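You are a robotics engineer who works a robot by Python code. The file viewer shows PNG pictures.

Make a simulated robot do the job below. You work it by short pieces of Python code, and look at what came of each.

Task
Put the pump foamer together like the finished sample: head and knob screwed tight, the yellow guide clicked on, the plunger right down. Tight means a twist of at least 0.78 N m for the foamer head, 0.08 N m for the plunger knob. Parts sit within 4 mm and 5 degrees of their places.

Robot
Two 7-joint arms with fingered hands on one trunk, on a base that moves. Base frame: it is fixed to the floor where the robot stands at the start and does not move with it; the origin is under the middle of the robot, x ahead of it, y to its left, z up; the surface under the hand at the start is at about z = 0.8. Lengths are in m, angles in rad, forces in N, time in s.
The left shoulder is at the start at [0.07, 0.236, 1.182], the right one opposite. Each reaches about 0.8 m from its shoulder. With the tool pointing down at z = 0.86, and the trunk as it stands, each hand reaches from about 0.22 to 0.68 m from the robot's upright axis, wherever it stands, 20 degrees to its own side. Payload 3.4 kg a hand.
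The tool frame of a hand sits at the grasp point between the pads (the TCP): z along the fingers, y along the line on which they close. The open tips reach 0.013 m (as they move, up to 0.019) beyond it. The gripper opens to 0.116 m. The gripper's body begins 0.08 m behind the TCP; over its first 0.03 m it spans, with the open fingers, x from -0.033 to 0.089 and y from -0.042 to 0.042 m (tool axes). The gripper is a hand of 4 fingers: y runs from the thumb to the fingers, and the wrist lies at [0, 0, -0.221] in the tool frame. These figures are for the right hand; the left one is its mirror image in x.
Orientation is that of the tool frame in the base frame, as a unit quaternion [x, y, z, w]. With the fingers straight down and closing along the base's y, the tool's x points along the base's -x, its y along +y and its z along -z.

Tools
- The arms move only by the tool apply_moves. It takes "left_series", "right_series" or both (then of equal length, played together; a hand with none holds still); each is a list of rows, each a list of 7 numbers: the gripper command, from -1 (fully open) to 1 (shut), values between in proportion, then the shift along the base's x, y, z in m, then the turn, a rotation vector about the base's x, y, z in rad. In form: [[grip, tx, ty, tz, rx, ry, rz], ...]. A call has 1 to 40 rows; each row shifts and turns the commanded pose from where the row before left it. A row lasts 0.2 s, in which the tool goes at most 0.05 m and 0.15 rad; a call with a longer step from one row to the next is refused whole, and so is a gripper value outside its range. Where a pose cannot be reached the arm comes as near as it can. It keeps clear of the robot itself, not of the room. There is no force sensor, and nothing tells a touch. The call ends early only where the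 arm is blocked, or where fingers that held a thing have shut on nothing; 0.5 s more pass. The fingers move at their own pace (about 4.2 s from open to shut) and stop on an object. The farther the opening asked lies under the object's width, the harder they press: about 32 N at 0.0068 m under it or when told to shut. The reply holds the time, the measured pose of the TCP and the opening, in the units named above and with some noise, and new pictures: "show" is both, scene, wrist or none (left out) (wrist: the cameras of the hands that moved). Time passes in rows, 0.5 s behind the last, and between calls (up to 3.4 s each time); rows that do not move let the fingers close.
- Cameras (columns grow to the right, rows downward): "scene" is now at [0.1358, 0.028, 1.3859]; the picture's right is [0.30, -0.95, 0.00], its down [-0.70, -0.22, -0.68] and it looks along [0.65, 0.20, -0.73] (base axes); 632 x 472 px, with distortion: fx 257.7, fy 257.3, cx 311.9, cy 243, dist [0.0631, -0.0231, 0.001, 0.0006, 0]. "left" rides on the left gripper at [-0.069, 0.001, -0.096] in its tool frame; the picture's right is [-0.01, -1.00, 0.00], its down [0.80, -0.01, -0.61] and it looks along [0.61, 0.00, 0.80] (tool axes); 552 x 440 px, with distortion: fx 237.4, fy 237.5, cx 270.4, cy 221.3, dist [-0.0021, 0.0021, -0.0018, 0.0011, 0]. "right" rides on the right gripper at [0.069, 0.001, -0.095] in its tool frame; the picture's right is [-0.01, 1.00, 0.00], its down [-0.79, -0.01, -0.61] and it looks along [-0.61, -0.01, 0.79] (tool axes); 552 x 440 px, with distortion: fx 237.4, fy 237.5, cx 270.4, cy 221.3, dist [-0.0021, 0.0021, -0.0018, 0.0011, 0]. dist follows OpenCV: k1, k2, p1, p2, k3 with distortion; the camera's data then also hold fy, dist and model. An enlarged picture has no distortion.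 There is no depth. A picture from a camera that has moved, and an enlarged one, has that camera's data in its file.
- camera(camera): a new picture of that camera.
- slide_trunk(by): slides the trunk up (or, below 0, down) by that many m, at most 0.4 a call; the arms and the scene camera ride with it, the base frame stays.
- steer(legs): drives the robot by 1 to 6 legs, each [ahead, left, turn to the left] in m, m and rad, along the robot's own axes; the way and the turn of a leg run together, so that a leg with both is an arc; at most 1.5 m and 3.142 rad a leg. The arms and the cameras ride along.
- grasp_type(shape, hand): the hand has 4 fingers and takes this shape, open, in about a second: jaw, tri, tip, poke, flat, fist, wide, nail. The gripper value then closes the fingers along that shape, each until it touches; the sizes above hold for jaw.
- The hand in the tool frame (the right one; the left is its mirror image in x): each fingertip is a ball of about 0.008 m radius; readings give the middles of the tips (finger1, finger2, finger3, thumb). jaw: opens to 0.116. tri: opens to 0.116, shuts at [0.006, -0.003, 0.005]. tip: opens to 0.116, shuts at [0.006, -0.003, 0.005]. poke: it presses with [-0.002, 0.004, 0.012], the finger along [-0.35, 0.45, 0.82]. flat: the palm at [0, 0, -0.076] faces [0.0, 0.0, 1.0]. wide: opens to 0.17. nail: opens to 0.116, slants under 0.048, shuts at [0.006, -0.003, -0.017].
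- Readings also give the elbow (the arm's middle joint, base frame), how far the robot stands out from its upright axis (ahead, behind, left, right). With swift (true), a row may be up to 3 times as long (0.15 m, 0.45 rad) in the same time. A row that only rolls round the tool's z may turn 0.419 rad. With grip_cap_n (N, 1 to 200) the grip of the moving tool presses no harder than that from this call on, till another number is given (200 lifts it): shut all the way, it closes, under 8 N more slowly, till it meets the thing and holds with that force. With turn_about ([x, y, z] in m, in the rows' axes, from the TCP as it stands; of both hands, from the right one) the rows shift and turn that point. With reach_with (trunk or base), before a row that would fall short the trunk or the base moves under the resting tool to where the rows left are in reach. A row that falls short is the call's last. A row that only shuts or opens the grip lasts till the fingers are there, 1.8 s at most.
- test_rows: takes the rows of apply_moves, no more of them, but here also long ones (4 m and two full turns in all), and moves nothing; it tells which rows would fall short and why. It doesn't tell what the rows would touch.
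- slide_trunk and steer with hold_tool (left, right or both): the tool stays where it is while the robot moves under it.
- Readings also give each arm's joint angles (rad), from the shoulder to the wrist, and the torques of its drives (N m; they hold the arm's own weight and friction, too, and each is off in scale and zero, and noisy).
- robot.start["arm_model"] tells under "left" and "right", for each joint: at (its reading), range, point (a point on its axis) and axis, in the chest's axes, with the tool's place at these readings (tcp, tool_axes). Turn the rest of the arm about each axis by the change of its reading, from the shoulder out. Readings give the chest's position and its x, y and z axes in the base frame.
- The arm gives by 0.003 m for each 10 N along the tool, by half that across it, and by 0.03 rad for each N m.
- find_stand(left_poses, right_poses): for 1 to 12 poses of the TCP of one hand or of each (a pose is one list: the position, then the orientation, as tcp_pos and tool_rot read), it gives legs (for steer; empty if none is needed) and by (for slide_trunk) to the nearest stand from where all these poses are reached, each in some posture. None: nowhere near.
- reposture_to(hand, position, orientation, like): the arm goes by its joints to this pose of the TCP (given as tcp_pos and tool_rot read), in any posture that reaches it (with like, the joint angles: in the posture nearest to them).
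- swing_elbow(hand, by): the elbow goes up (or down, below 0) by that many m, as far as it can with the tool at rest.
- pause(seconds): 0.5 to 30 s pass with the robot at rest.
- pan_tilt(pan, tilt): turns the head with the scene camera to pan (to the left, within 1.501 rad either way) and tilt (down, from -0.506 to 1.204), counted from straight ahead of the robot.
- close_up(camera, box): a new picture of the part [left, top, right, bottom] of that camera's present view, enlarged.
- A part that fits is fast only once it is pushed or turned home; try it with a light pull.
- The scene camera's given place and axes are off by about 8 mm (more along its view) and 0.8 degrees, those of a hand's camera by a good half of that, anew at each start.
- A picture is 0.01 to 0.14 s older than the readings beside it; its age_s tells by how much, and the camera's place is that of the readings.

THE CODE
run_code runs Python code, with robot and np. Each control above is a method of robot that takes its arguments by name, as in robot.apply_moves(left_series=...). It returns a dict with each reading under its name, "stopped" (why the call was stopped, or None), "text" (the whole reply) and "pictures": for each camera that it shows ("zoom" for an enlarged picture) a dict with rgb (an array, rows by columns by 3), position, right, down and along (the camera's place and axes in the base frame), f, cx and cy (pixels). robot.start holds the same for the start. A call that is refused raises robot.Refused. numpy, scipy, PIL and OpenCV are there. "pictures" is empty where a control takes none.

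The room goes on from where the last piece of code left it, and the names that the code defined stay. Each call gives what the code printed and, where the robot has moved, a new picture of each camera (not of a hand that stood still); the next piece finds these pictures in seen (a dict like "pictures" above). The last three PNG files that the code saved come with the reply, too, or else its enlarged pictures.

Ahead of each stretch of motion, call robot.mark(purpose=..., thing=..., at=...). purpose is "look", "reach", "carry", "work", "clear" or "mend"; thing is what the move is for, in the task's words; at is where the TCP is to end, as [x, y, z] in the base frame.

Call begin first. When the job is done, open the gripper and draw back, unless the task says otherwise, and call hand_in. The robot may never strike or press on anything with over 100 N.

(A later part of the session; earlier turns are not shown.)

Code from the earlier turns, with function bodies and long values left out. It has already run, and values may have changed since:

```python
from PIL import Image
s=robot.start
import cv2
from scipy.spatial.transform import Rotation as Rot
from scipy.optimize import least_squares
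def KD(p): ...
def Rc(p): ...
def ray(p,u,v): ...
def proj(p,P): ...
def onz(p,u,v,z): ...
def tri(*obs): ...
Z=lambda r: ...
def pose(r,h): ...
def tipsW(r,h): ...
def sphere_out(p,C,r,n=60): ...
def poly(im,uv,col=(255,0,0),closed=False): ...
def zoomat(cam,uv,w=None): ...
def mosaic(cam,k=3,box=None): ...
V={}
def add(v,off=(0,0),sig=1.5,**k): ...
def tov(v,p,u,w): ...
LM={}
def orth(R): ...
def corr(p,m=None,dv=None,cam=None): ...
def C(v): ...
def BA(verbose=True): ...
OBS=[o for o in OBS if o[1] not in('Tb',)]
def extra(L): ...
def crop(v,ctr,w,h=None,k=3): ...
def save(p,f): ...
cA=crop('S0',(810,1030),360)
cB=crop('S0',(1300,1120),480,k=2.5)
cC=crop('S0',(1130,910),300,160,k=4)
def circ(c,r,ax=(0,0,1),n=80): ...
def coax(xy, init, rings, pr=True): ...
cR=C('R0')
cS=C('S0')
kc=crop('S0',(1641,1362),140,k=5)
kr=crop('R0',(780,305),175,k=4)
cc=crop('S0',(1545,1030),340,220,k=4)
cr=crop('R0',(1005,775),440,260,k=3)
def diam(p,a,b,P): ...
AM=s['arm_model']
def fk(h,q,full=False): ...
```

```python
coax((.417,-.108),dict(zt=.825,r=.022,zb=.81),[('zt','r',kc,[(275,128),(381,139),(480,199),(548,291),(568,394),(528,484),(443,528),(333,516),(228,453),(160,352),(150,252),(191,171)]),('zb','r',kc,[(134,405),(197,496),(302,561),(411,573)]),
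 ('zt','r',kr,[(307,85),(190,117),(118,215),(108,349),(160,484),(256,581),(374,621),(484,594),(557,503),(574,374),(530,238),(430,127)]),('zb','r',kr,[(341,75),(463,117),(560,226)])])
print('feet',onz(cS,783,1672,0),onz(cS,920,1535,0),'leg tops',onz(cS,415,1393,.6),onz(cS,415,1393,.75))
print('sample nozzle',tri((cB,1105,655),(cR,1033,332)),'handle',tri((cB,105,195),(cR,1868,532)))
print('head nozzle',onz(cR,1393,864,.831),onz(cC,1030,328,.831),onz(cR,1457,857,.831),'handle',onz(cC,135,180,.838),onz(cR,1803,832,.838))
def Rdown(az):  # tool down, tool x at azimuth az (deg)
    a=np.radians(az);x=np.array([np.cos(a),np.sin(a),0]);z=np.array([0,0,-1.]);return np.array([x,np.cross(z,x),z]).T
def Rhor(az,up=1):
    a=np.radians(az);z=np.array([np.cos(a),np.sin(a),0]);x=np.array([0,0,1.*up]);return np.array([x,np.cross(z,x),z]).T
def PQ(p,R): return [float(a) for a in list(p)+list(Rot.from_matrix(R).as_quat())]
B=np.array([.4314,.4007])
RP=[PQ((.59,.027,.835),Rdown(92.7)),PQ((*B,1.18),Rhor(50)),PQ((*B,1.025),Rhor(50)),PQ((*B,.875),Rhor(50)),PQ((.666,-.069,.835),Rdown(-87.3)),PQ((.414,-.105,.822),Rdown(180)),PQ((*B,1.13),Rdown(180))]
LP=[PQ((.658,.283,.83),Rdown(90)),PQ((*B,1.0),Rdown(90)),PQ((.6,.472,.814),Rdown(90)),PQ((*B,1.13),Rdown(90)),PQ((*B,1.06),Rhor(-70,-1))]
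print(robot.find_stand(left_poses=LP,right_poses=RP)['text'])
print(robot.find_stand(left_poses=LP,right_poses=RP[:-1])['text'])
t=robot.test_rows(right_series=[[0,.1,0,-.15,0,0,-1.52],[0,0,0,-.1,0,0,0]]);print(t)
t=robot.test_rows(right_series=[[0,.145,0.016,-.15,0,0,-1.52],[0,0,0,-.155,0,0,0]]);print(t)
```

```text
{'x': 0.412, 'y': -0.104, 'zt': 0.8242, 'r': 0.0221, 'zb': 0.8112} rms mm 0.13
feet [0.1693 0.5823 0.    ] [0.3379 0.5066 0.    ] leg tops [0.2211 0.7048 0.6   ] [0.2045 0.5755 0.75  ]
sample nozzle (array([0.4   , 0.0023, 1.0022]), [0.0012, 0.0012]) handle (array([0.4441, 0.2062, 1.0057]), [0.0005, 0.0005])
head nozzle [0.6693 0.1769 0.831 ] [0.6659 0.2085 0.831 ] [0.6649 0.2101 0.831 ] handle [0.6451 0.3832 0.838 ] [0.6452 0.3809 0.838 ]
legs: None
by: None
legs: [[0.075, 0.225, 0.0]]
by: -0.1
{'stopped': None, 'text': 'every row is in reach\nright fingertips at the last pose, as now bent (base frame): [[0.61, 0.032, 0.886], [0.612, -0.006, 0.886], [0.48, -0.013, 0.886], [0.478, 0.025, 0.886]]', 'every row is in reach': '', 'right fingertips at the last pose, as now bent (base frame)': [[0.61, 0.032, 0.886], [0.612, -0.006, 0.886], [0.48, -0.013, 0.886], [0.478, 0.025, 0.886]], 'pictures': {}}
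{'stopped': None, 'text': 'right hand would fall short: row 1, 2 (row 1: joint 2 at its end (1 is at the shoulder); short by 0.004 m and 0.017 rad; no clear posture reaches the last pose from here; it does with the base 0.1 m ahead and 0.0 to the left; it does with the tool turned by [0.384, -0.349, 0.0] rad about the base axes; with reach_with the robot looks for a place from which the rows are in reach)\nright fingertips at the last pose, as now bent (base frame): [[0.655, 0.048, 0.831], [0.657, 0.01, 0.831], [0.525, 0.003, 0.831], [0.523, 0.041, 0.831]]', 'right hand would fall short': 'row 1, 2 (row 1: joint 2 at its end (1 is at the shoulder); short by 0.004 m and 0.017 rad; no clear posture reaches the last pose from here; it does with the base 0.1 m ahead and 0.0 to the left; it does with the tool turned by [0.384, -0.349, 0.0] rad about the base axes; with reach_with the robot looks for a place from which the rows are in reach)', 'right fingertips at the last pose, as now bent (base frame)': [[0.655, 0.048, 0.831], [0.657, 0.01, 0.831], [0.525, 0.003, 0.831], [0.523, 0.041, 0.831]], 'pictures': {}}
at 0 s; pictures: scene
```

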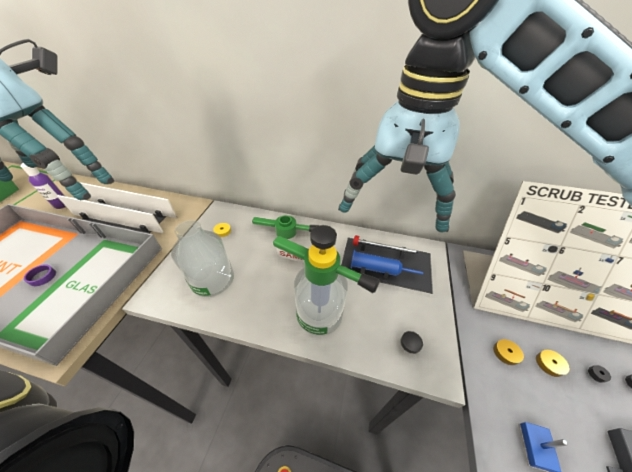

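```python
LIM=np.array(AM['right']['range'])
def ik(h,P,T,q0,it=60):
    q=np.array(q0,float)
    for _ in range(it):
        p,R,pts,ax=fk(h,q,True)
        e=np.r_[P-p,.3*cv2.Rodrigues(T@R.T)[0].ravel()]
        if np.linalg.norm(e)<3e-4: return q
        J=np.vstack([np.cross(ax,p-pts).T,.3*ax.T])
        dq=J.T@np.linalg.solve(J@J.T+1e-4*np.eye(6),e);dq*=min(1,.5/np.abs(dq).max())
        q=np.clip(q+dq,LIM[:,0],LIM[:,1])
    return None
SAMP=[((.4222,.1047,z),.055) for z in(.82,.86,.9,.93)]+[((.4222,.1047,.99),.038),((.4222,.1047,1.02),.027),((.4222,.1047,1.067),.024)]+[((.4222+.022*t,.1047+.102*t,1.003),.015) for t in(-1,-.8,-.6,.6,.8,1)]
SC=np.array([a for a,b in SAMP]);SR=np.array([b for a,b in SAMP])
def segd(a,b,P):
    t=np.clip((P-a)@(b-a)/((b-a)@(b-a)),0,1);return np.linalg.norm(P-a-np.outer(t,b-a),axis=1)
def armclear(h,q,ch,Rch=np.eye(3)):
    p,R,pts,ax=fk(h,q,True);pts=pts@Rch.T+ch;p=Rch@p+ch;R=Rch@R
    return min((segd(pts[1],pts[3],SC)-SR-.06).min(),(segd(pts[3],pts[5],SC)-SR-.055).min(),(segd(pts[5],p-.1*R[:,2],SC)-SR-.047).min())
rng=np.random.default_rng(0)
def sols(h,pq,ch,hd=0,n=40):
    Rz=Rot.from_rotvec([0,0,hd]).as_matrix();P=Rz.T@(np.array(pq[:3])-ch);T=Rz.T@Rot.from_quat(pq[3:]).as_matrix();o=[]
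    for _ in range(n):
        q0=rng.uniform(LIM[:,0],LIM[:,1]);sg=1 if h=='right' else -1
        q0[5]=-sg*abs(q0[5]);q0[2]=rng.uniform(-1.5,1.5)
        q=ik(h,P,T,q0)
        if q is not None: o.append((q,Rz@fk(h,q,True)[2][3]+ch,armclear(h,q,ch,Rz)))
    return sorted(o,key=lambda a:a[1][2])
def rep(h,pq,ch,hd=0,n=40):
    o=sols(h,pq,np.array(ch),hd,n);print(h,np.round(pq[:3],3),len(o))
    for i in sorted({0,len(o)//2,len(o)-1}) if o else []: print('    ',o[i][0].round(2),'elb',o[i][1].round(2),'clr %.3f'%o[i][2])
ch=(.075,.21,1.18)
for pq in RP: rep('right',pq,ch)
for pq in LP: rep('left',pq,ch)
```

```text
right [0.59  0.027 0.835] 17
     [ 0.52 -0.16 -0.01  1.47 -0.15 -1.99 -0.02] elb [0.3  0.02 0.96] clr -0.061
     [ 0.86  0.53 -0.92  1.47  0.95 -1.71  0.64] elb [ 0.34 -0.15  1.03] clr 0.027
     [ 1.87  0.43 -2.43  1.47  2.   -0.91  0.72] elb [ 0.39 -0.12  1.23] clr 0.083
right [0.431 0.401 1.18 ] 14
     [ 0.2  -0.28 -1.03  2.27 -0.21 -1.06  1.71] elb [0.21 0.07 0.93] clr 0.095
     [ 1.43  0.16 -1.5   2.27 -0.03 -1.22  3.  ] elb [ 0.41 -0.04  1.14] clr 0.035
     [ 2.29  0.03 -1.92  2.27  0.14 -1.18 -2.43] elb [ 0.36 -0.01  1.35] clr 0.127
right [0.431 0.401 1.025] 24
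     [-0.03  0.04 -1.05  2.11 -0.37 -0.53  1.89] elb [ 0.15 -0.01  0.91] clr 0.074
     [-0.5  -0.31 -0.84  2.11 -2.86  0.5  -2.39] elb [0.04 0.08 0.95] clr 0.074
     [ 2.11 -0.4  -2.33  2.11 -0.09 -1.48 -2.07] elb [0.36 0.1  1.29] clr 0.064
right [0.431 0.401 0.875] 22
     [-0.17  0.04 -0.95  1.69 -1.82 -0.07 -3.  ] elb [ 0.11 -0.02  0.91] clr 0.073
     [-0.34 -0.1  -0.77  1.69  1.64 -0.14 -0.38] elb [0.07 0.02 0.92] clr 0.074
     [ 1.42 -0.33 -2.57  1.69 -0.51 -1.48 -2.24] elb [0.39 0.08 1.12] clr -0.028
right [ 0.666 -0.069  0.835] 18
     [ 0.84  0.04  0.08  0.95 -0.03 -1.79  3.  ] elb [ 0.36 -0.04  1.02] clr -0.018
     [ 1.    0.46 -0.8   0.95  0.88 -1.62 -2.92] elb [ 0.37 -0.13  1.06] clr 0.065
     [ 1.75 -0.21  2.57  0.95 -2.4  -0.99  2.71] elb [0.41 0.01 1.21] clr 0.080
right [ 0.414 -0.105  0.822] 20
     [-0.16  0.48  0.09  2.2  -2.6   2.01  1.81] elb [ 0.13 -0.16  0.94] clr 0.046
     [ 1.55  1.42 -2.04  2.2   1.26 -1.19 -0.73] elb [ 0.21 -0.29  1.17] clr 0.046
     [-0.77  2.57 -0.05  2.2   1.75 -0.37 -0.66] elb [ 0.32 -0.18  1.32] clr 0.046
right [0.431 0.401 1.13 ] 0
left [0.658 0.283 0.83 ] 13
     [ 0.89 -0.35  0.07  0.78  2.86  1.69 -2.94] elb [0.36 0.35 1.04] clr 0.060
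     [ 1.15  0.08 -1.15  0.78 -2.13  1.53 -2.52] elb [0.4  0.44 1.08] clr 0.116
     [ 1.66 -0.06 -2.5   0.78 -0.75  1.05 -2.58] elb [0.42 0.41 1.18] clr 0.130
left [0.431 0.401 1.   ] 19
     [ 0.98  0.91 -0.79  2.28  1.48 -2.01  1.2 ] elb [0.31 0.65 1.1 ] clr 0.155
     [ 1.11  0.98 -0.93  2.28 -1.61  1.92 -1.93] elb [0.3  0.66 1.12] clr 0.155
     [-0.38  2.57  0.43  2.28  2.26 -0.92  0.89] elb [0.25 0.58 1.39] clr 0.155
left [0.6   0.472 0.814] 20
     [ 0.55  0.29 -0.25  1.39 -2.74  1.87 -2.95] elb [0.31 0.52 0.97] clr 0.216
     [ 0.73  0.6  -0.71  1.39 -2.28  1.69 -2.7 ] elb [0.32 0.58 1.02] clr 0.235
     [ 1.52  0.75 -1.97  1.39 -1.52  1.14 -2.51] elb [0.36 0.61 1.16] clr 0.239
left [0.431 0.401 1.13 ] 12
     [ 1.68  0.94 -1.1   2.1   1.93 -2.01  1.26] elb [0.32 0.65 1.21] clr 0.237
     [-0.63  2.2   1.12  2.1   2.19 -1.62  1.04] elb [0.26 0.65 1.32] clr 0.237
     [-0.11  2.57  0.5   2.1  -0.58  1.29 -2.44] elb [0.19 0.58 1.41] clr 0.237
left [0.431 0.401 1.06 ] 26
     [-0.17  0.09  0.6   2.28 -1.3   1.67 -2.53] elb [0.12 0.48 0.91] clr 0.235
     [ 2.1   2.   -2.44  2.28  2.86 -0.83 -0.19] elb [0.07 0.7  1.11] clr 0.235
     [-0.46  2.42 -0.5   2.28  1.07  1.32  1.79] elb [0.25 0.64 1.35] clr 0.235
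at 0 s; pictures: none, as the robot has not moved
```

```python
def st(r,hs=('left','right')):
    global cur;cur=r
    print('t',r.get('time_s'),'stopped:',r['stopped'],'base',r.get('robot x, y, heading'),'chest',r.get('chest position'))
    for h in hs:
        p,R=pose(r,h)
        print(h,p,'x',R[:,0].round(3),'z',R[:,2].round(3),'w',r[h+'_width'],'elb',r[h+'_elbow'])
        print('    q',r[h+'_joint angles'],'tau',r[h+'_joint torques'],'clr %.3f'%armclear(h,r[h+'_joint angles'],np.array(r['chest position']),np.array(r['chest axes']).T))
    return r
robot.mark(purpose='reach',thing='blue pump barrel',at=[0.521,0.201,1.14])
r=st(robot.steer(legs=[[0.077,0.189,0.0]]));s1=r
print(r['text'])
```

```text
t 2.1 stopped: None base [0.0755, 0.1912, 0.004] chest [0.0805, 0.1934, 1.1819]
left [0.4083 0.6552 1.1692] x [-1.     0.002  0.004] z [-0.004 -0.002 -1.   ] w 0.1156 elb [0.1117, 0.6673, 1.3061]
    q [0.501, 2.058, -0.159, 1.81, -1.049, 1.817, -1.428] tau [1.95, 9.36, 4.95, -1.79, 0.27, -0.04, 0.11] clr 0.335
right [0.5249 0.2018 1.141 ] x [-1.     0.     0.002] z [-0.002 -0.004 -1.   ] w 0.1159 elb [0.4213, -0.0578, 1.2333]
    q [1.709, 0.131, -1.166, 1.377, 1.632, -2.012, -0.283] tau [12.37, 0.99, 4.76, -0.11, -0.01, -0.06, 0.16] clr 0.140
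time_s: 2.1
left_tcp_pos: [0.4083, 0.6552, 1.1692]
left_tool_rot: [0.001, 1.0, -0.001, -0.002]
left_width: 0.1156
left_shape: jaw
left_fingertips: [[-0.0191, 0.0666, 0.0053], [0.0186, 0.0658, 0.0052], [0.0189, -0.0658, 0.0046], [-0.0181, -0.0664, 0.0055]]
left_joint angles: [0.501, 2.058, -0.159, 1.81, -1.049, 1.817, -1.428]
left_joint torques: [1.95, 9.36, 4.95, -1.79, 0.27, -0.04, 0.11]
left_elbow: [0.1117, 0.6673, 1.3061]
right_tcp_pos: [0.5249, 0.2018, 1.141]
right_tool_rot: [0.0, 1.0, -0.002, -0.001]
right_width: 0.1159
right_shape: jaw
right_fingertips: [[0.0195, 0.0655, 0.0053], [-0.0193, 0.0662, 0.0051], [-0.0194, -0.0661, 0.0055], [0.0189, -0.066, 0.0046]]
right_joint angles: [1.709, 0.131, -1.166, 1.377, 1.632, -2.012, -0.283]
right_joint torques: [12.37, 0.99, 4.76, -0.11, -0.01, -0.06, 0.16]
right_elbow: [0.4213, -0.0578, 1.2333]
trunk travel left (down, up): [-0.689, 0.251]
robot x, y, heading: [0.0755, 0.1912, 0.004]
stands out: [0.491, 0.263, 0.551, 0.313]
chest position: [0.0805, 0.1934, 1.1819]
chest axes: [[1.0, -0.0001, -0.0025], [0.0001, 1.0, -0.0029], [0.0025, 0.0029, 1.0]]
head pan, tilt: [0.302, 0.822]
at 2 s; pictures: scene, right, left
```

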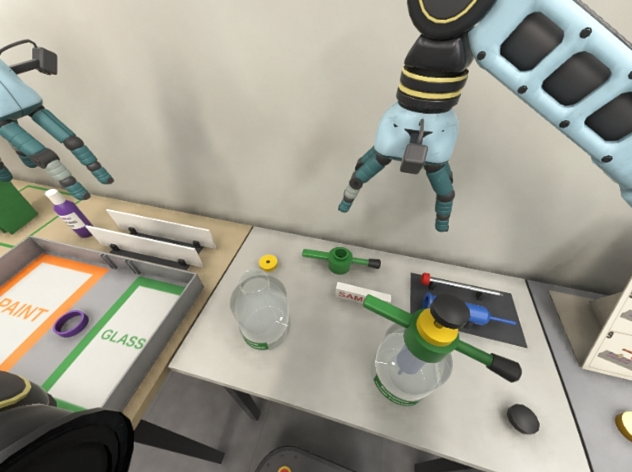

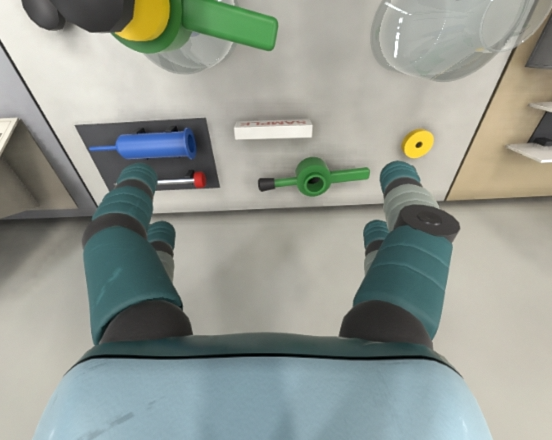

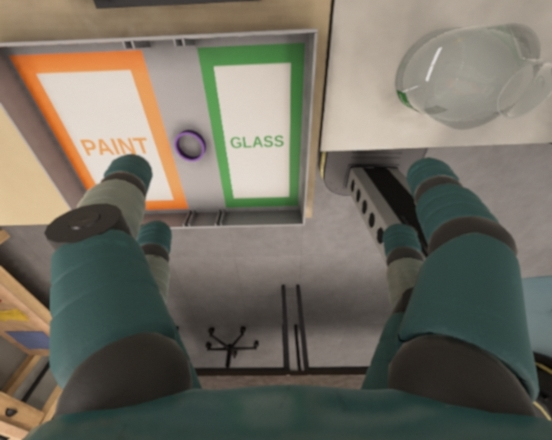

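```python
V['S1']=mosaic('scene',4,box=(0,190,632,472));V['R1']=mosaic('right',4,box=(0,0,552,230));V['L1']=mosaic('left',4,box=(0,0,552,240))
def patches(v,names,w=50,k=4,cols=6):
    p=C(v);out={};ims=[]
    for n in names:
        if (LM[n]-p['position'])@p['along']<.02: continue
        uv=proj(p,LM[n])[0]
        if not(5<uv[0]<p['rgb'].shape[1]-5 and 5<uv[1]<p['rgb'].shape[0]-5): continue
        im=crop(p,uv,w,k=k)['rgb'];c=w*k//2
        cv2.circle(im,(c,c),2,(255,0,0),-1);cv2.putText(im,n,(3,14),0,.5,(255,0,255),1);im[-1]=0;im[:,-1]=0
        out[n]=(uv,(len(ims)%cols*w*k+c,len(ims)//cols*w*k+c),k);ims.append(im)
    while len(ims)%cols: ims.append(ims[0]*0)
    PT[v]=out
    return np.vstack([np.hstack(ims[i:i+cols]) for i in range(0,len(ims),cols)])
PT={}
def addp(v,sig=1.2,**k):
    for n,(a,b) in k.items():
        uv,c,kk=PT[v][n];OBS.append((v,n,uv[0]+(a-c[0])/kk,uv[1]+(b-c[1])/kk,sig))
for v,f in(('S1','a.png'),('R1','b.png'),('L1','c.png')): save(patches(v,list(LM)),f)
```

```text
at 2 s; pictures: a.png, b.png, c.png
```

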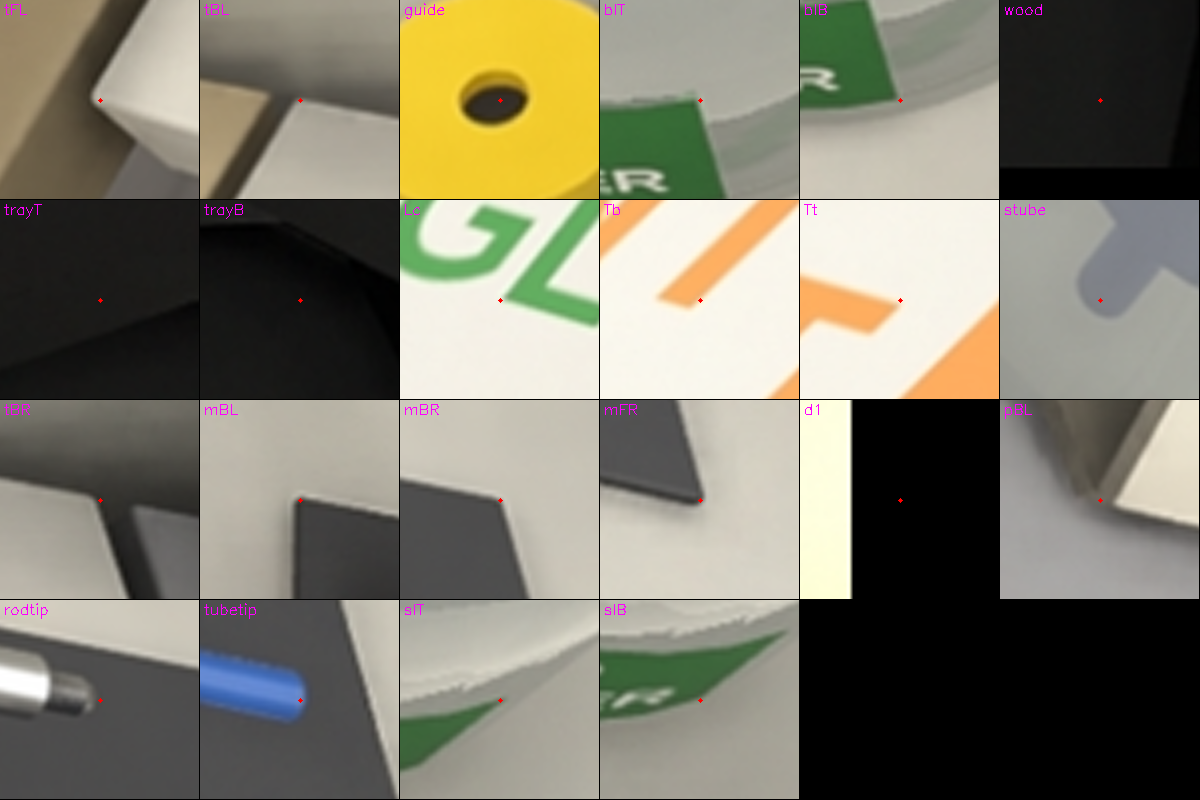

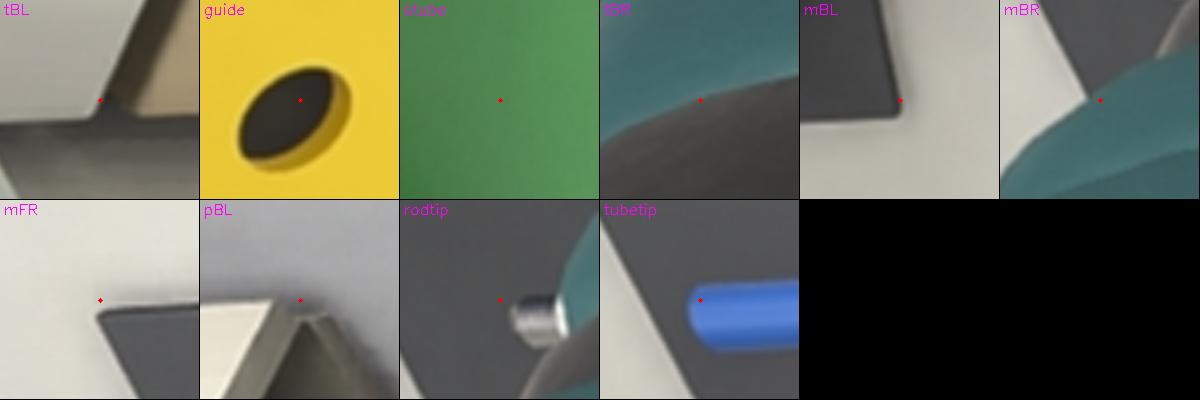

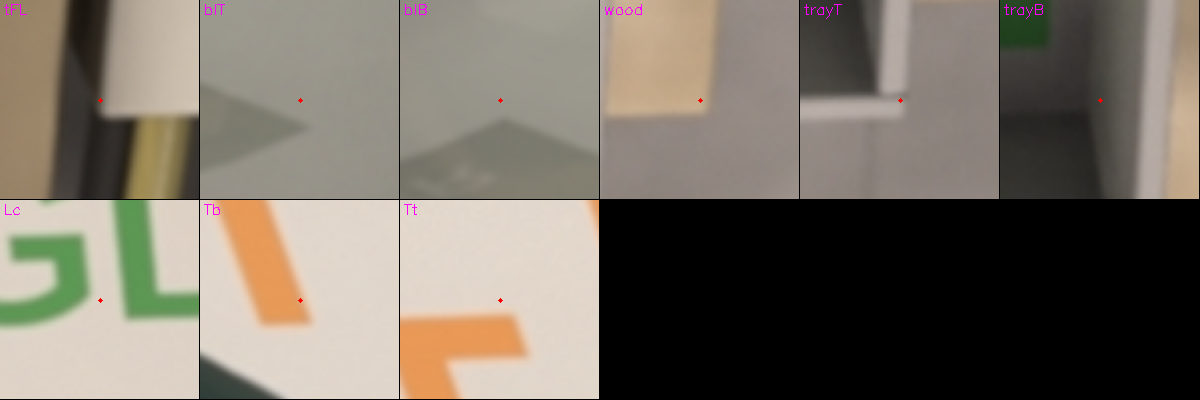

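```python
OBS=[o for o in OBS if o[1] not in('pBL',)]
addp('S1',tFL=(92,97),tBL=(298,101),guide=(494,98),blT=(696,100),blB=(898,100),Lc=(504,298),Tt=(901,304),tBR=(96,497),mBL=(297,498),mBR=(501,500),mFR=(703,498),rodtip=(91,696),tubetip=(297,697),slT=(501,700))
addp('R1',tBL=(93,119),guide=(295,119),mBL=(898,119),mFR=(98,317),rodtip=(515,322),tubetip=(700,318))
addp('L1',tFL=(102,116),wood=(706,114),trayT=(903,116),Lc=(125,320),Tt=(514,314))
addp('L1',2.5,blT=(313,128),blB=(505,118))
for v in V:
    if v[0]!='S': V[v]['loose']=1.6
BA()
c1=crop('S1',(*B,.91),400,k=2.7);c2=crop('L1',(*B,.91),680,480,k=2);c3=crop('R1',(.63,.16,.83),1250,420,k=1.3)
save(c1,'a.png');save(c2,'b.png');save(c3,'c.png')
```

```text
rms 0.3740165042428442
scene [-0.0072  0.0061  0.0081 -0.0049 -0.0004 -0.0057] [0.0011 0.0011 0.0007 0.0026 0.002  0.0017]
right [ 0.001   0.0021 -0.0111  0.0068  0.0006 -0.0021] [0.0009 0.0009 0.0009 0.003  0.0022 0.0022]
left [-0.0021  0.0013  0.0044  0.0026 -0.0078 -0.0065] [0.001  0.001  0.001  0.0033 0.003  0.0026]
known [ 0.   0.4  0.3 -0.5 -0.8 -0.5  0.5 -0.2  0.1 -0.4 -0.7  0.8 -0.9 -0.8 -0.2  0.4  0.6  0.3  0.7 -0.1 -0.2 -0.5  0.5 -0.2 -0.   0.6  0.1  0.6]
tFL [0.2964 0.5612 0.7979] [0.0011 0.0012 0.0014]
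tBL [0.7303 0.5812 0.7979] [0.0018 0.0015 0.0014]
guide [0.6012 0.4731 0.8121] [0.0016 0.0016 0.0021]
blT [0.3851 0.3743 0.8448] [0.0009 0.0009 0.0014]
blB [0.3846 0.3744 0.8108] [0.001  0.001  0.0016]
wood [0.1305 0.5599 0.7977] [0.0012 0.0014 0.0017]
trayT [0.1556 0.5857 0.8591] [0.0011 0.0013 0.0014]
trayB [0.1551 0.5864 0.8005] [0.0013 0.0015 0.0019]
Lc [0.304  0.7145 0.8043] [0.0012 0.0016 0.0017]
Tt [0.3212 0.9012 0.8048] [0.0015 0.0026 0.0021]
stube [0.4225 0.1052 0.8065] [0.0018 0.0021 0.0034]
tBR [ 0.7662 -0.1888  0.7979] [0.002  0.0013 0.0014]
tFR [ 0.3323 -0.2088  0.7979] [0.0013 0.0012 0.0014]
mBL [0.6939 0.0932 0.8   ] [0.0017 0.0009 0.0015]
mBR [ 0.705  -0.1467  0.8   ] [0.002  0.0012 0.0016]
mFR [ 0.5657 -0.1531  0.8   ] [0.0015 0.0011 0.0016]
d1 [ 0.4616 -0.2994  0.8135] [0.0017 0.0021 0.0028]
d2 [ 0.4656 -0.3798  0.8134] [0.0018 0.0024 0.0027]
p1 [ 0.6485 -0.3501  0.9611] [0.003  0.0031 0.0028]
p2 [ 0.6063 -0.3542  0.8826] [0.0026 0.0029 0.0031]
p3 [ 0.6094 -0.4539  0.8843] [0.0025 0.0033 0.0029]
p4 [ 0.6941 -0.3486  1.0358] [0.0031 0.0029 0.0022]
p5 [ 0.5658 -0.4563  0.8089] [0.0024 0.0032 0.0032]
rodtip [ 0.6672 -0.1065  0.8318] [0.0019 0.0012 0.0021]
tubetip [ 0.5976 -0.1208  0.8313] [0.0017 0.0012 0.0019]
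slT [0.3765 0.0743 0.8438] [0.001  0.0007 0.0017]
slB [0.3763 0.074  0.811 ] [0.001  0.0008 0.0027]
at 2 s; pictures: a.png, b.png, c.png
```

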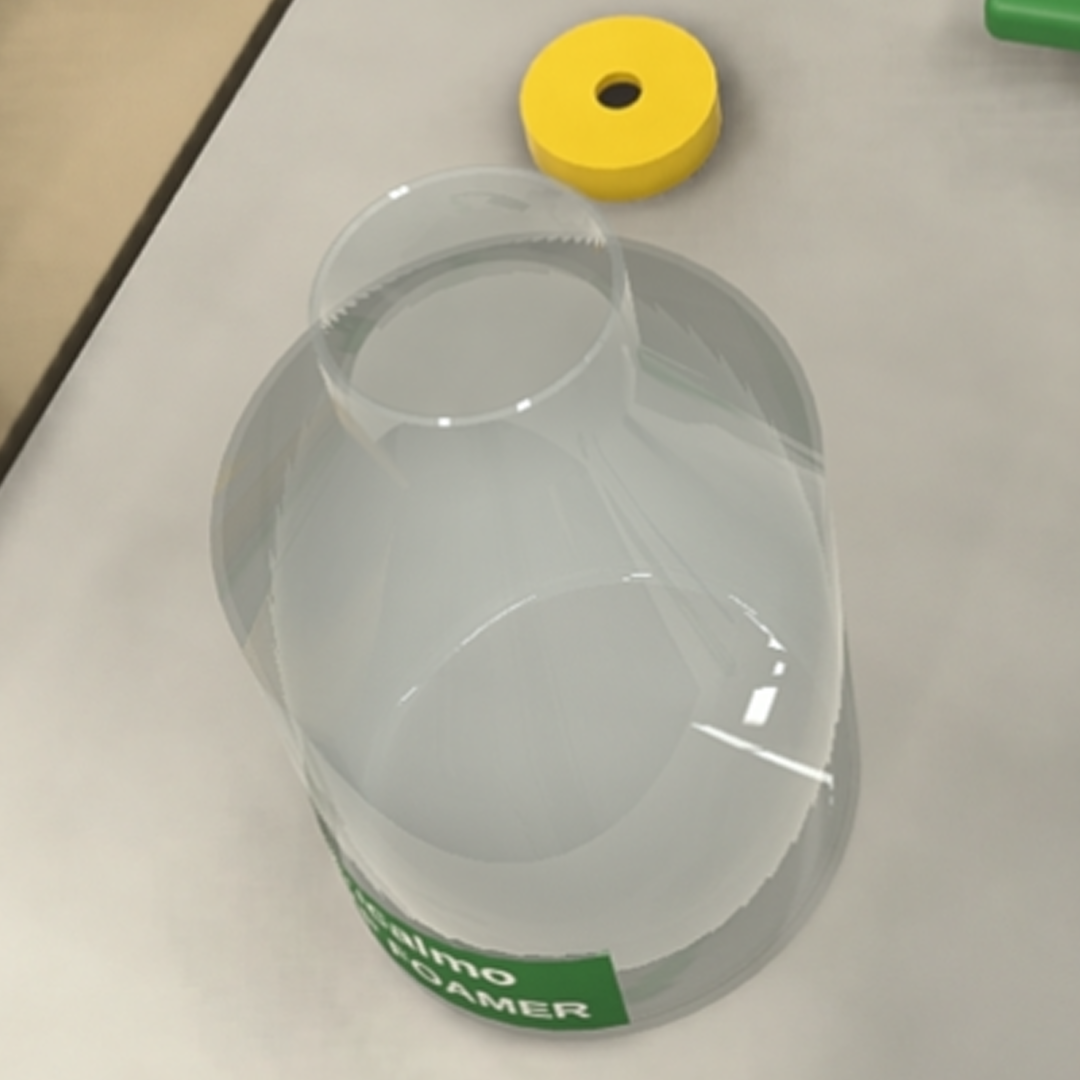

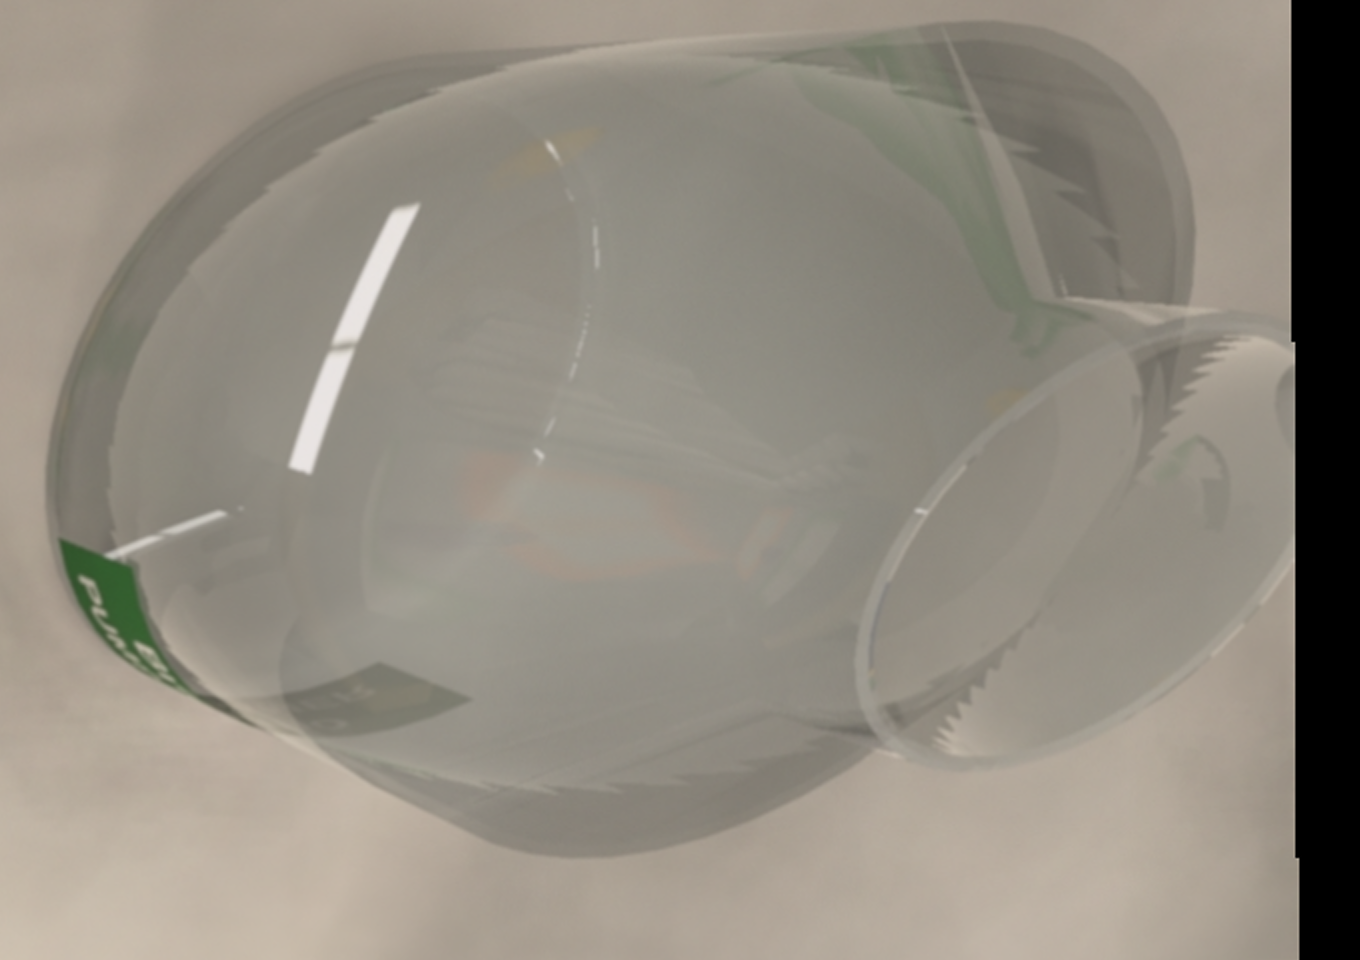

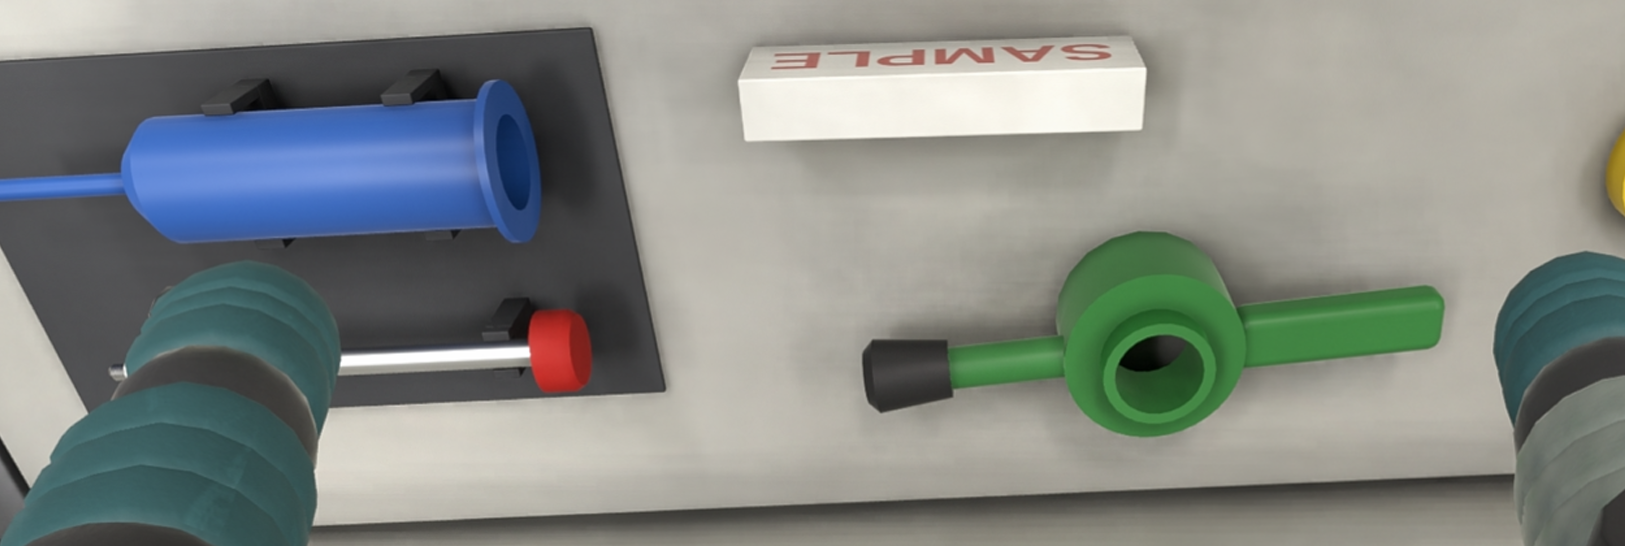

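```python
def U(c,v):
    q=dict(c);p=C(v)
    for k in('position','right','down','along'): q[k]=p[k]
    return q
def fitbottle():
  return coax((.43,.4),dict(zt=.99,rn=.025,rb=.055,zb=.803,zs=.93,rs=.055),[('zt','rn',U(cA,'S0'),[(228,225),(260,160),(330,112),(420,94),(490,105),(535,160),(500,230),(420,281),(340,294),(260,275)]),
 ('zt','rn',U(c1,'S1'),[(309,310),(335,243),(398,186),(490,166),(570,188),(624,270),(595,355),(525,409),(445,427),(360,401)]),
 ('zt','rn',U(c2,'L1'),[(856,665),(880,568),(950,465),(1050,380),(1160,324),(1240,313),(1215,660),(1080,745),(970,772),(885,745)]),
 ('zb','rb',U(cA,'S0'),[(500,985),(620,1004),(750,978),(850,915),(905,830),(921,760)]),('zb','rb',U(c1,'S1'),[(860,770),(835,880),(750,980),(590,1036),(470,1015)]),('zb','rb',U(c2,'L1'),[(46,490),(75,340),(170,195),(300,92)]),
 ('zs','rs',U(c1,'S1'),[(211,530),(240,415),(300,335),(700,262),(780,340),(820,440)]),('zs','rs',U(c2,'L1'),[(990,20),(1100,52),(1170,130),(1195,235),(590,857),(740,822)])])
fitbottle()
def fithead():
  return coax((.66,.28),dict(zt=.84,r=.033,zc=.852,rc=.02,ri=.015),[('zt','r',U(cC,'S0'),[(472,245),(500,310),(560,347),(630,358),(720,342),(790,295),(818,225),(790,170),(510,172)]),('zc','rc',U(cC,'S0'),[(535,195),(570,145),(650,121),(720,142),(747,185),(710,243),(635,263),(560,240)]),('zc','ri',U(cC,'S0'),[(558,193),(650,134),(724,185),(635,246)]),
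  ('zc','ri',U(c3,'R1'),[(1116,376),(1160,334),(1203,372),(1158,413)]),('zc','rc',U(c3,'R1'),[(1104,376),(1160,323),(1215,372),(1158,423)]),('zt','r',U(c3,'R1'),[(1064,360),(1155,274),(1246,352),(1152,437)])])
fithead()
fl=onz(c3,514,161,.831);print('flange',fl,'piston',onz(c3,580,350,.831),'nozzle',onz(c3,868,376,.831),onz(c3,950,367,.831),'handle',onz(c3,1441,318,.838),'sign',[onz(c3,*u,.84) for u in[(738,81),(745,141),(1146,69),(1142,130)]],onz(c3,752,47,.8))
# bottle side profile from silhouette rays
Bc=np.array([.432,.4015])
for p,pts in((U(cA,'S0'),[(215,575),(250,632),(290,696),(325,755),(365,825),(800,395),(830,480),(860,560),(890,635)]),(U(c2,'L1'),[(450,54),(550,47),(650,41),(750,36),(850,31)])):
    for uv in pts:
        o,d=ray(p,*uv);t=(Bc-o[:2])@d[:2]/(d[:2]@d[:2]);P=o+t*d;print('(%.3f %.4f)'%(P[2],np.linalg.norm(P[:2]-Bc)),end=' ')
    print()
```

```text
{'x': 0.4329, 'y': 0.4023, 'zt': 0.9892, 'rn': 0.0259, 'rb': 0.0542, 'zb': 0.8011, 'zs': 0.9294, 'rs': 0.0547} rms mm 0.34
{'x': 0.6602, 'y': 0.2836, 'zt': 0.8392, 'r': 0.0329, 'zc': 0.8509, 'rc': 0.0198, 'ri': 0.0156} rms mm 0.22
flange [0.5889 0.062  0.831 ] piston [0.6593 0.0718 0.831 ] nozzle [0.6708 0.1784 0.831 ] [0.6672 0.2092 0.831 ] handle [0.645  0.3848 0.838 ] sign [array([0.5609, 0.1415, 0.84  ]), array([0.5799, 0.1419, 0.84  ]), array([0.5582, 0.2705, 0.84  ]), array([0.5771, 0.2711, 0.84  ])] [0.5607 0.1413 0.8   ]
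(0.925 0.0549) (0.908 0.0549) (0.887 0.0549) (0.868 0.0551) (0.844 0.0556) (0.909 0.0544) (0.882 0.0542) (0.856 0.0543) (0.829 0.0547) 
(0.809 0.0556) (0.838 0.0557) (0.865 0.0557) (0.888 0.0555) (0.908 0.0554)
at 2 s; pictures: none, as the robot has not moved
```

```python
from scipy.interpolate import PchipInterpolator
B=np.array([.4329,.4023])
CMD={h:list(pose(cur,h)) for h in('left','right')};GR={'left':-1.,'right':-1.};WMAX={'left':.116,'right':.116}
def G(w,h='right'): return float(np.clip(1-2*w/WMAX[h],-1,1))
def RA(az,pitch,h='right'):
    # pitch 0: tool down with the camera side toward az; pitch 90: tool level toward az, camera on top
    a=np.radians(az);b=np.radians(pitch);f=np.array([np.cos(a),np.sin(a),0]);u=np.array([0,0,1.])
    z=np.sin(b)*f-np.cos(b)*u;x=(np.cos(b)*f+np.sin(b)*u)*(1 if h=='right' else -1)
    return np.array([x,np.cross(z,x),z]).T
AP={'right':[180.,0.],'left':[0.,0.]}
def dense(h,wps,N=400):
    # wps: (x,y,z,az,pitch,grip)
    W=np.array([[*CMD[h][0],*AP[h],GR[h]]]+[list(w) for w in wps],float)
    d=np.diff(W,axis=0);c=np.maximum(np.linalg.norm(d[:,:3],axis=1)/.045,np.radians(np.linalg.norm(d[:,3:5],axis=1))/.14)+.3
    u=np.r_[0,np.cumsum(c)];return PchipInterpolator(u,W)(np.linspace(0,u[-1],N))
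def plan(h,wps,v=.04,w=.135,n=None,ease=True):
    X=dense(h,wps);d=np.diff(X,axis=0)
    c=np.maximum(np.linalg.norm(d[:,:3],axis=1)/v,np.radians(np.linalg.norm(d[:,3:5],axis=1))/w)+1e-7;S=np.r_[0,np.cumsum(c)]
    n=n or max(1,int(np.ceil(S[-1]+(1 if ease else 0))));wt=np.ones(n)
    if ease and n>2: wt[0]=wt[-1]=.5
    ss=np.cumsum(wt)/wt.sum()*S[-1];Y=np.array([np.interp(ss,S,X[:,i]) for i in range(6)]).T
    return [(y[:3],RA(y[3],y[4],h),float(np.clip(y[5],-1,1)),[y[3],y[4]]) for y in Y]
def rows(h,pl):
    p,R=CMD[h];o=[]
    for P,T,g,_ in pl:
        o.append([g,*map(float,P-p),*map(float,Rot.from_matrix(T@R.T).as_rotvec())]);p,R=P,T
    return o
def test(**k):
    t=robot.test_rows(**{h+'_series':rows(h,pl) for h,pl in k.items()})['text'];print('test:',t.split('\n')[0][:600]);return t.startswith('every row')
def go(show='none',cap=None,**k):
    n=max(len(p) for p in k.values());k={h:p+[p[-1]]*(n-len(p)) for h,p in k.items()}
    a={h+'_series':rows(h,pl) for h,pl in k.items()}
    if cap: a['grip_cap_n']=cap
    r=robot.apply_moves(**a)
    for h,pl in k.items(): CMD[h]=[pl[-1][0],pl[-1][1]];GR[h]=pl[-1][2];AP[h]=pl[-1][3]
    st(r,list(k))
    for h in k:
        p,R=pose(r,h);print('    err mm',((p-CMD[h][0])*1e3).round(1),'mrad',(Rot.from_matrix(R@CMD[h][1].T).as_rotvec()*1e3).round(0))
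    if r['stopped']: print(r['text'])
    return r
pl=plan('right',[(.575,.10,1.09,130,0,-.5),(.5905,.027,.95,92.7,0,G(.062))]);print(len(pl))
if test(right=pl):
    robot.mark(purpose='reach',thing='blue pump barrel',at=[.5905,.027,.835]);r=go(right=pl)
```

```text
13
test: every row is in reach
t 5.3 stopped: None base [0.0755, 0.1912, 0.004] chest [0.0807, 0.1904, 1.1825]
right [0.5895 0.0254 0.9497] x [-0.047  0.999  0.003] z [ 0.003  0.003 -1.   ] w 0.0607 elb [0.3768, -0.1991, 1.1899]
    q [1.623, 0.684, -1.672, 1.593, 1.607, -1.497, 0.86] tau [12.53, 0.18, 5.11, -0.34, -0.14, 0.1, 0.14] clr 0.110
    err mm [-1.  -1.6 -0.3] mrad [ 3. -3. -0.]
at 5 s; pictures: scene, right
```

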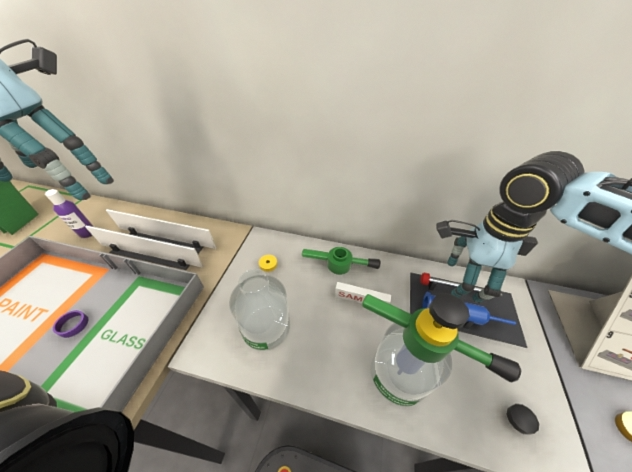

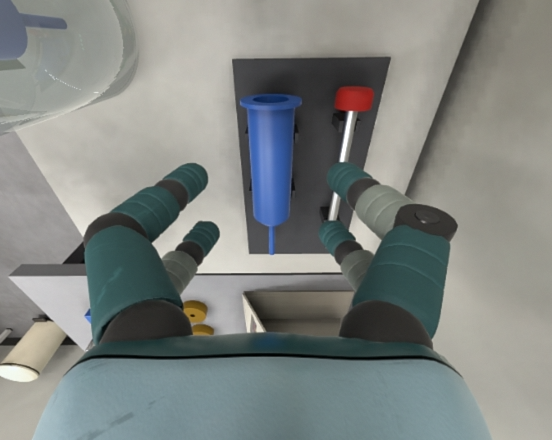

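```python
V['R2']=mosaic('right',4,box=(100,30,440,300));V['R2']['loose']=1.6
print(cur['right_fingertips'])
LM['mFL']=onz(C('R0'),1236,636,.8);add('R0',mFL=(1236,636));OBS.append(('R1','mFL',*tov('R1',c3,592,28),1.5))
save(patches('R2',list(LM)),'a.png')
c4=crop('R2',(.62,0,.83),760,860,k=1.3);im=c4['rgb'].copy();ax=np.array([-.047,.999,0])
poly(im,proj(c4,circ(fl,.026,ax)));poly(im,proj(c4,circ(fl-.118*ax,.02,ax)));poly(im,proj(c4,circ([.6593,.0718,.831],.0148,ax)),(0,255,0))
save(im,'b.png')
```

```text
[[0.0192, 0.0381, 0.0041], [-0.0186, 0.0383, 0.0035], [-0.0186, -0.0381, 0.0045], [0.0195, -0.0381, 0.0047]]
at 5 s; pictures: a.png, b.png
```

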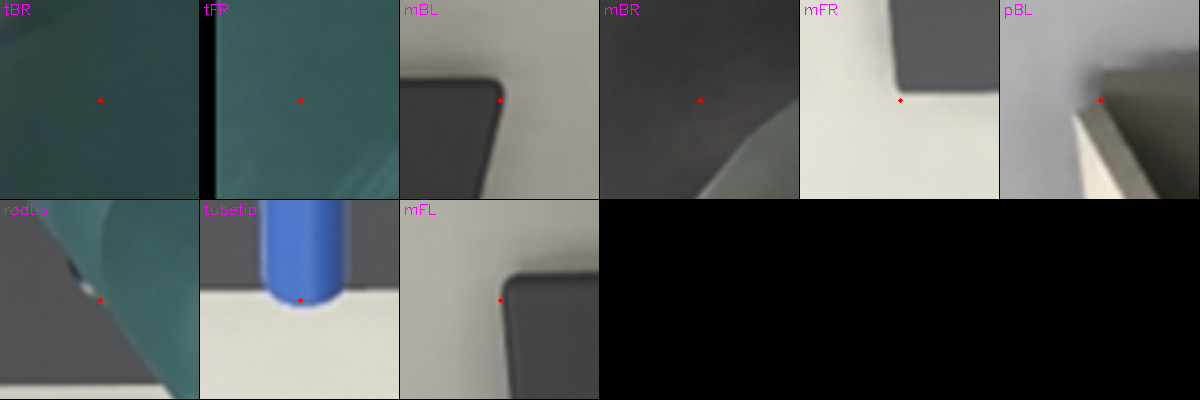

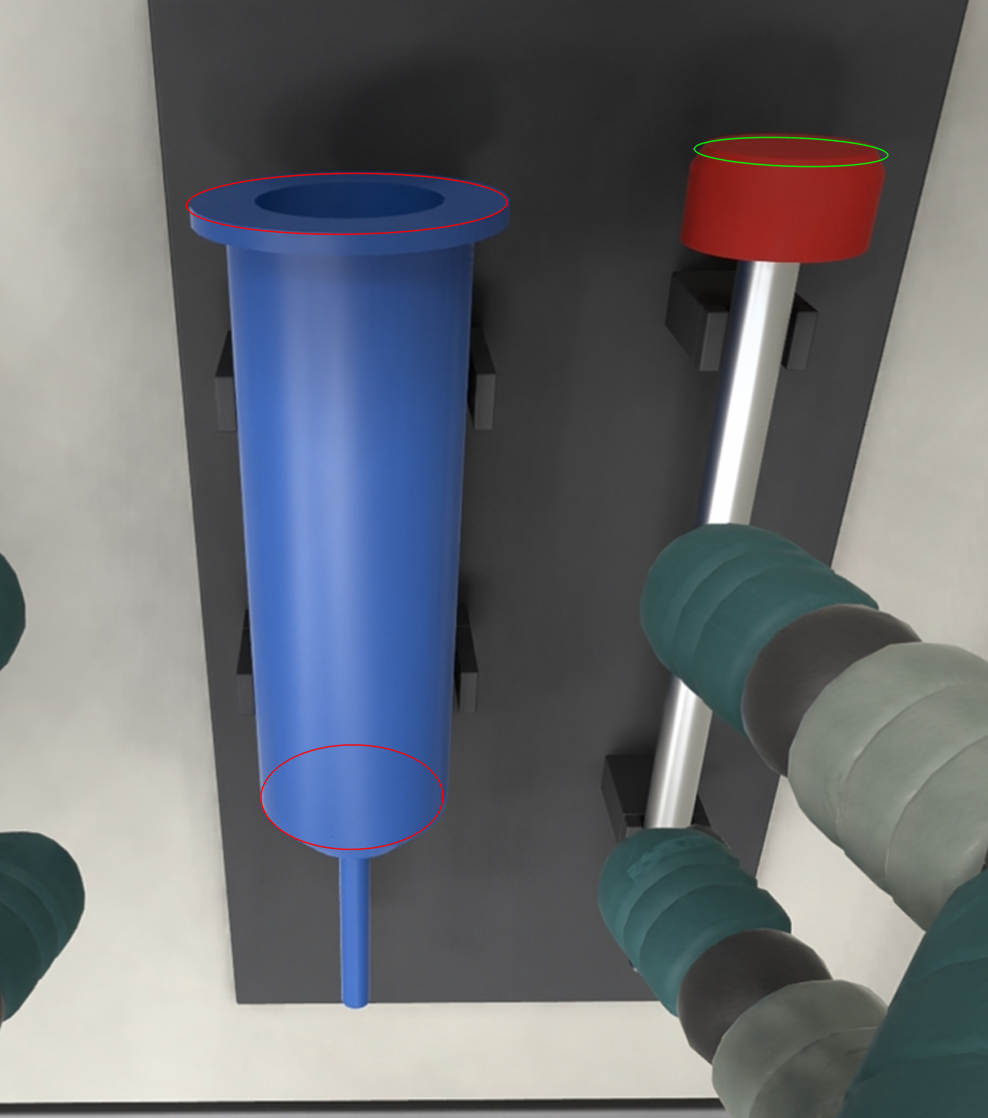

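```python
addp('R2',mBL=(505,88),mFR=(897,93),mFL=(503,283),tubetip=(304,280))
OBS.append(('R2','fl',*tov('R2',c4,349,201),1.2));OBS.append(('R1','fl',*tov('R1',c3,514,161),1.2))
BA(False);print(LM['fl'],LM['tubetip'],LM['rodtip'],LM['mBL'],LM['tFL'])
gp=[.5915,.028,.835]
pl=plan('right',[(*gp,92.7,0,G(.058))],v=.03)
pl+=[(pl[-1][0],pl[-1][1],G(.028),pl[-1][3])]
if test(right=pl):
    robot.mark(purpose='reach',thing='blue pump barrel',at=gp);r=go(right=pl,cap=16);print(r['right_fingertips'])
```

```text
rms 0.378836056178365
scene [-0.0072  0.0063  0.0081 -0.0044 -0.0005 -0.0056] [0.0011 0.0011 0.0007 0.0023 0.0019 0.0016]
right [ 0.001   0.002  -0.0112  0.006   0.0011 -0.0019] [0.0008 0.0008 0.0007 0.0024 0.0021 0.0021]
left [-0.0021  0.0014  0.0044  0.0029 -0.0081 -0.0067] [0.0009 0.001  0.001  0.0031 0.003  0.0025]
[0.5897 0.0612 0.8288] [ 0.5983 -0.1211  0.8301] [ 0.6675 -0.1064  0.8316] [0.6943 0.0934 0.8   ] [0.2965 0.5614 0.798 ]
test: every row is in reach
t 8.5 stopped: None base [0.0755, 0.1912, 0.004] chest [0.0811, 0.1904, 1.1829]
right [0.5894 0.0245 0.8342] x [-0.048  0.999  0.003] z [ 0.003  0.003 -1.   ] w 0.0365 elb [0.3826, -0.183, 1.1493]
    q [1.447, 0.628, -1.787, 1.496, 1.487, -1.269, 0.845] tau [13.31, 0.41, 4.81, 0.33, 0.04, -0.27, 0.16] clr 0.083
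    err mm [-2.1 -3.5 -0.8] mrad [ 3. -3.  1.]
[[0.0193, 0.0248, 0.0041], [-0.0192, 0.0251, 0.0044], [-0.019, -0.0231, 0.0037], [0.0185, -0.0223, 0.0025]]
at 9 s; pictures: scene, right
```

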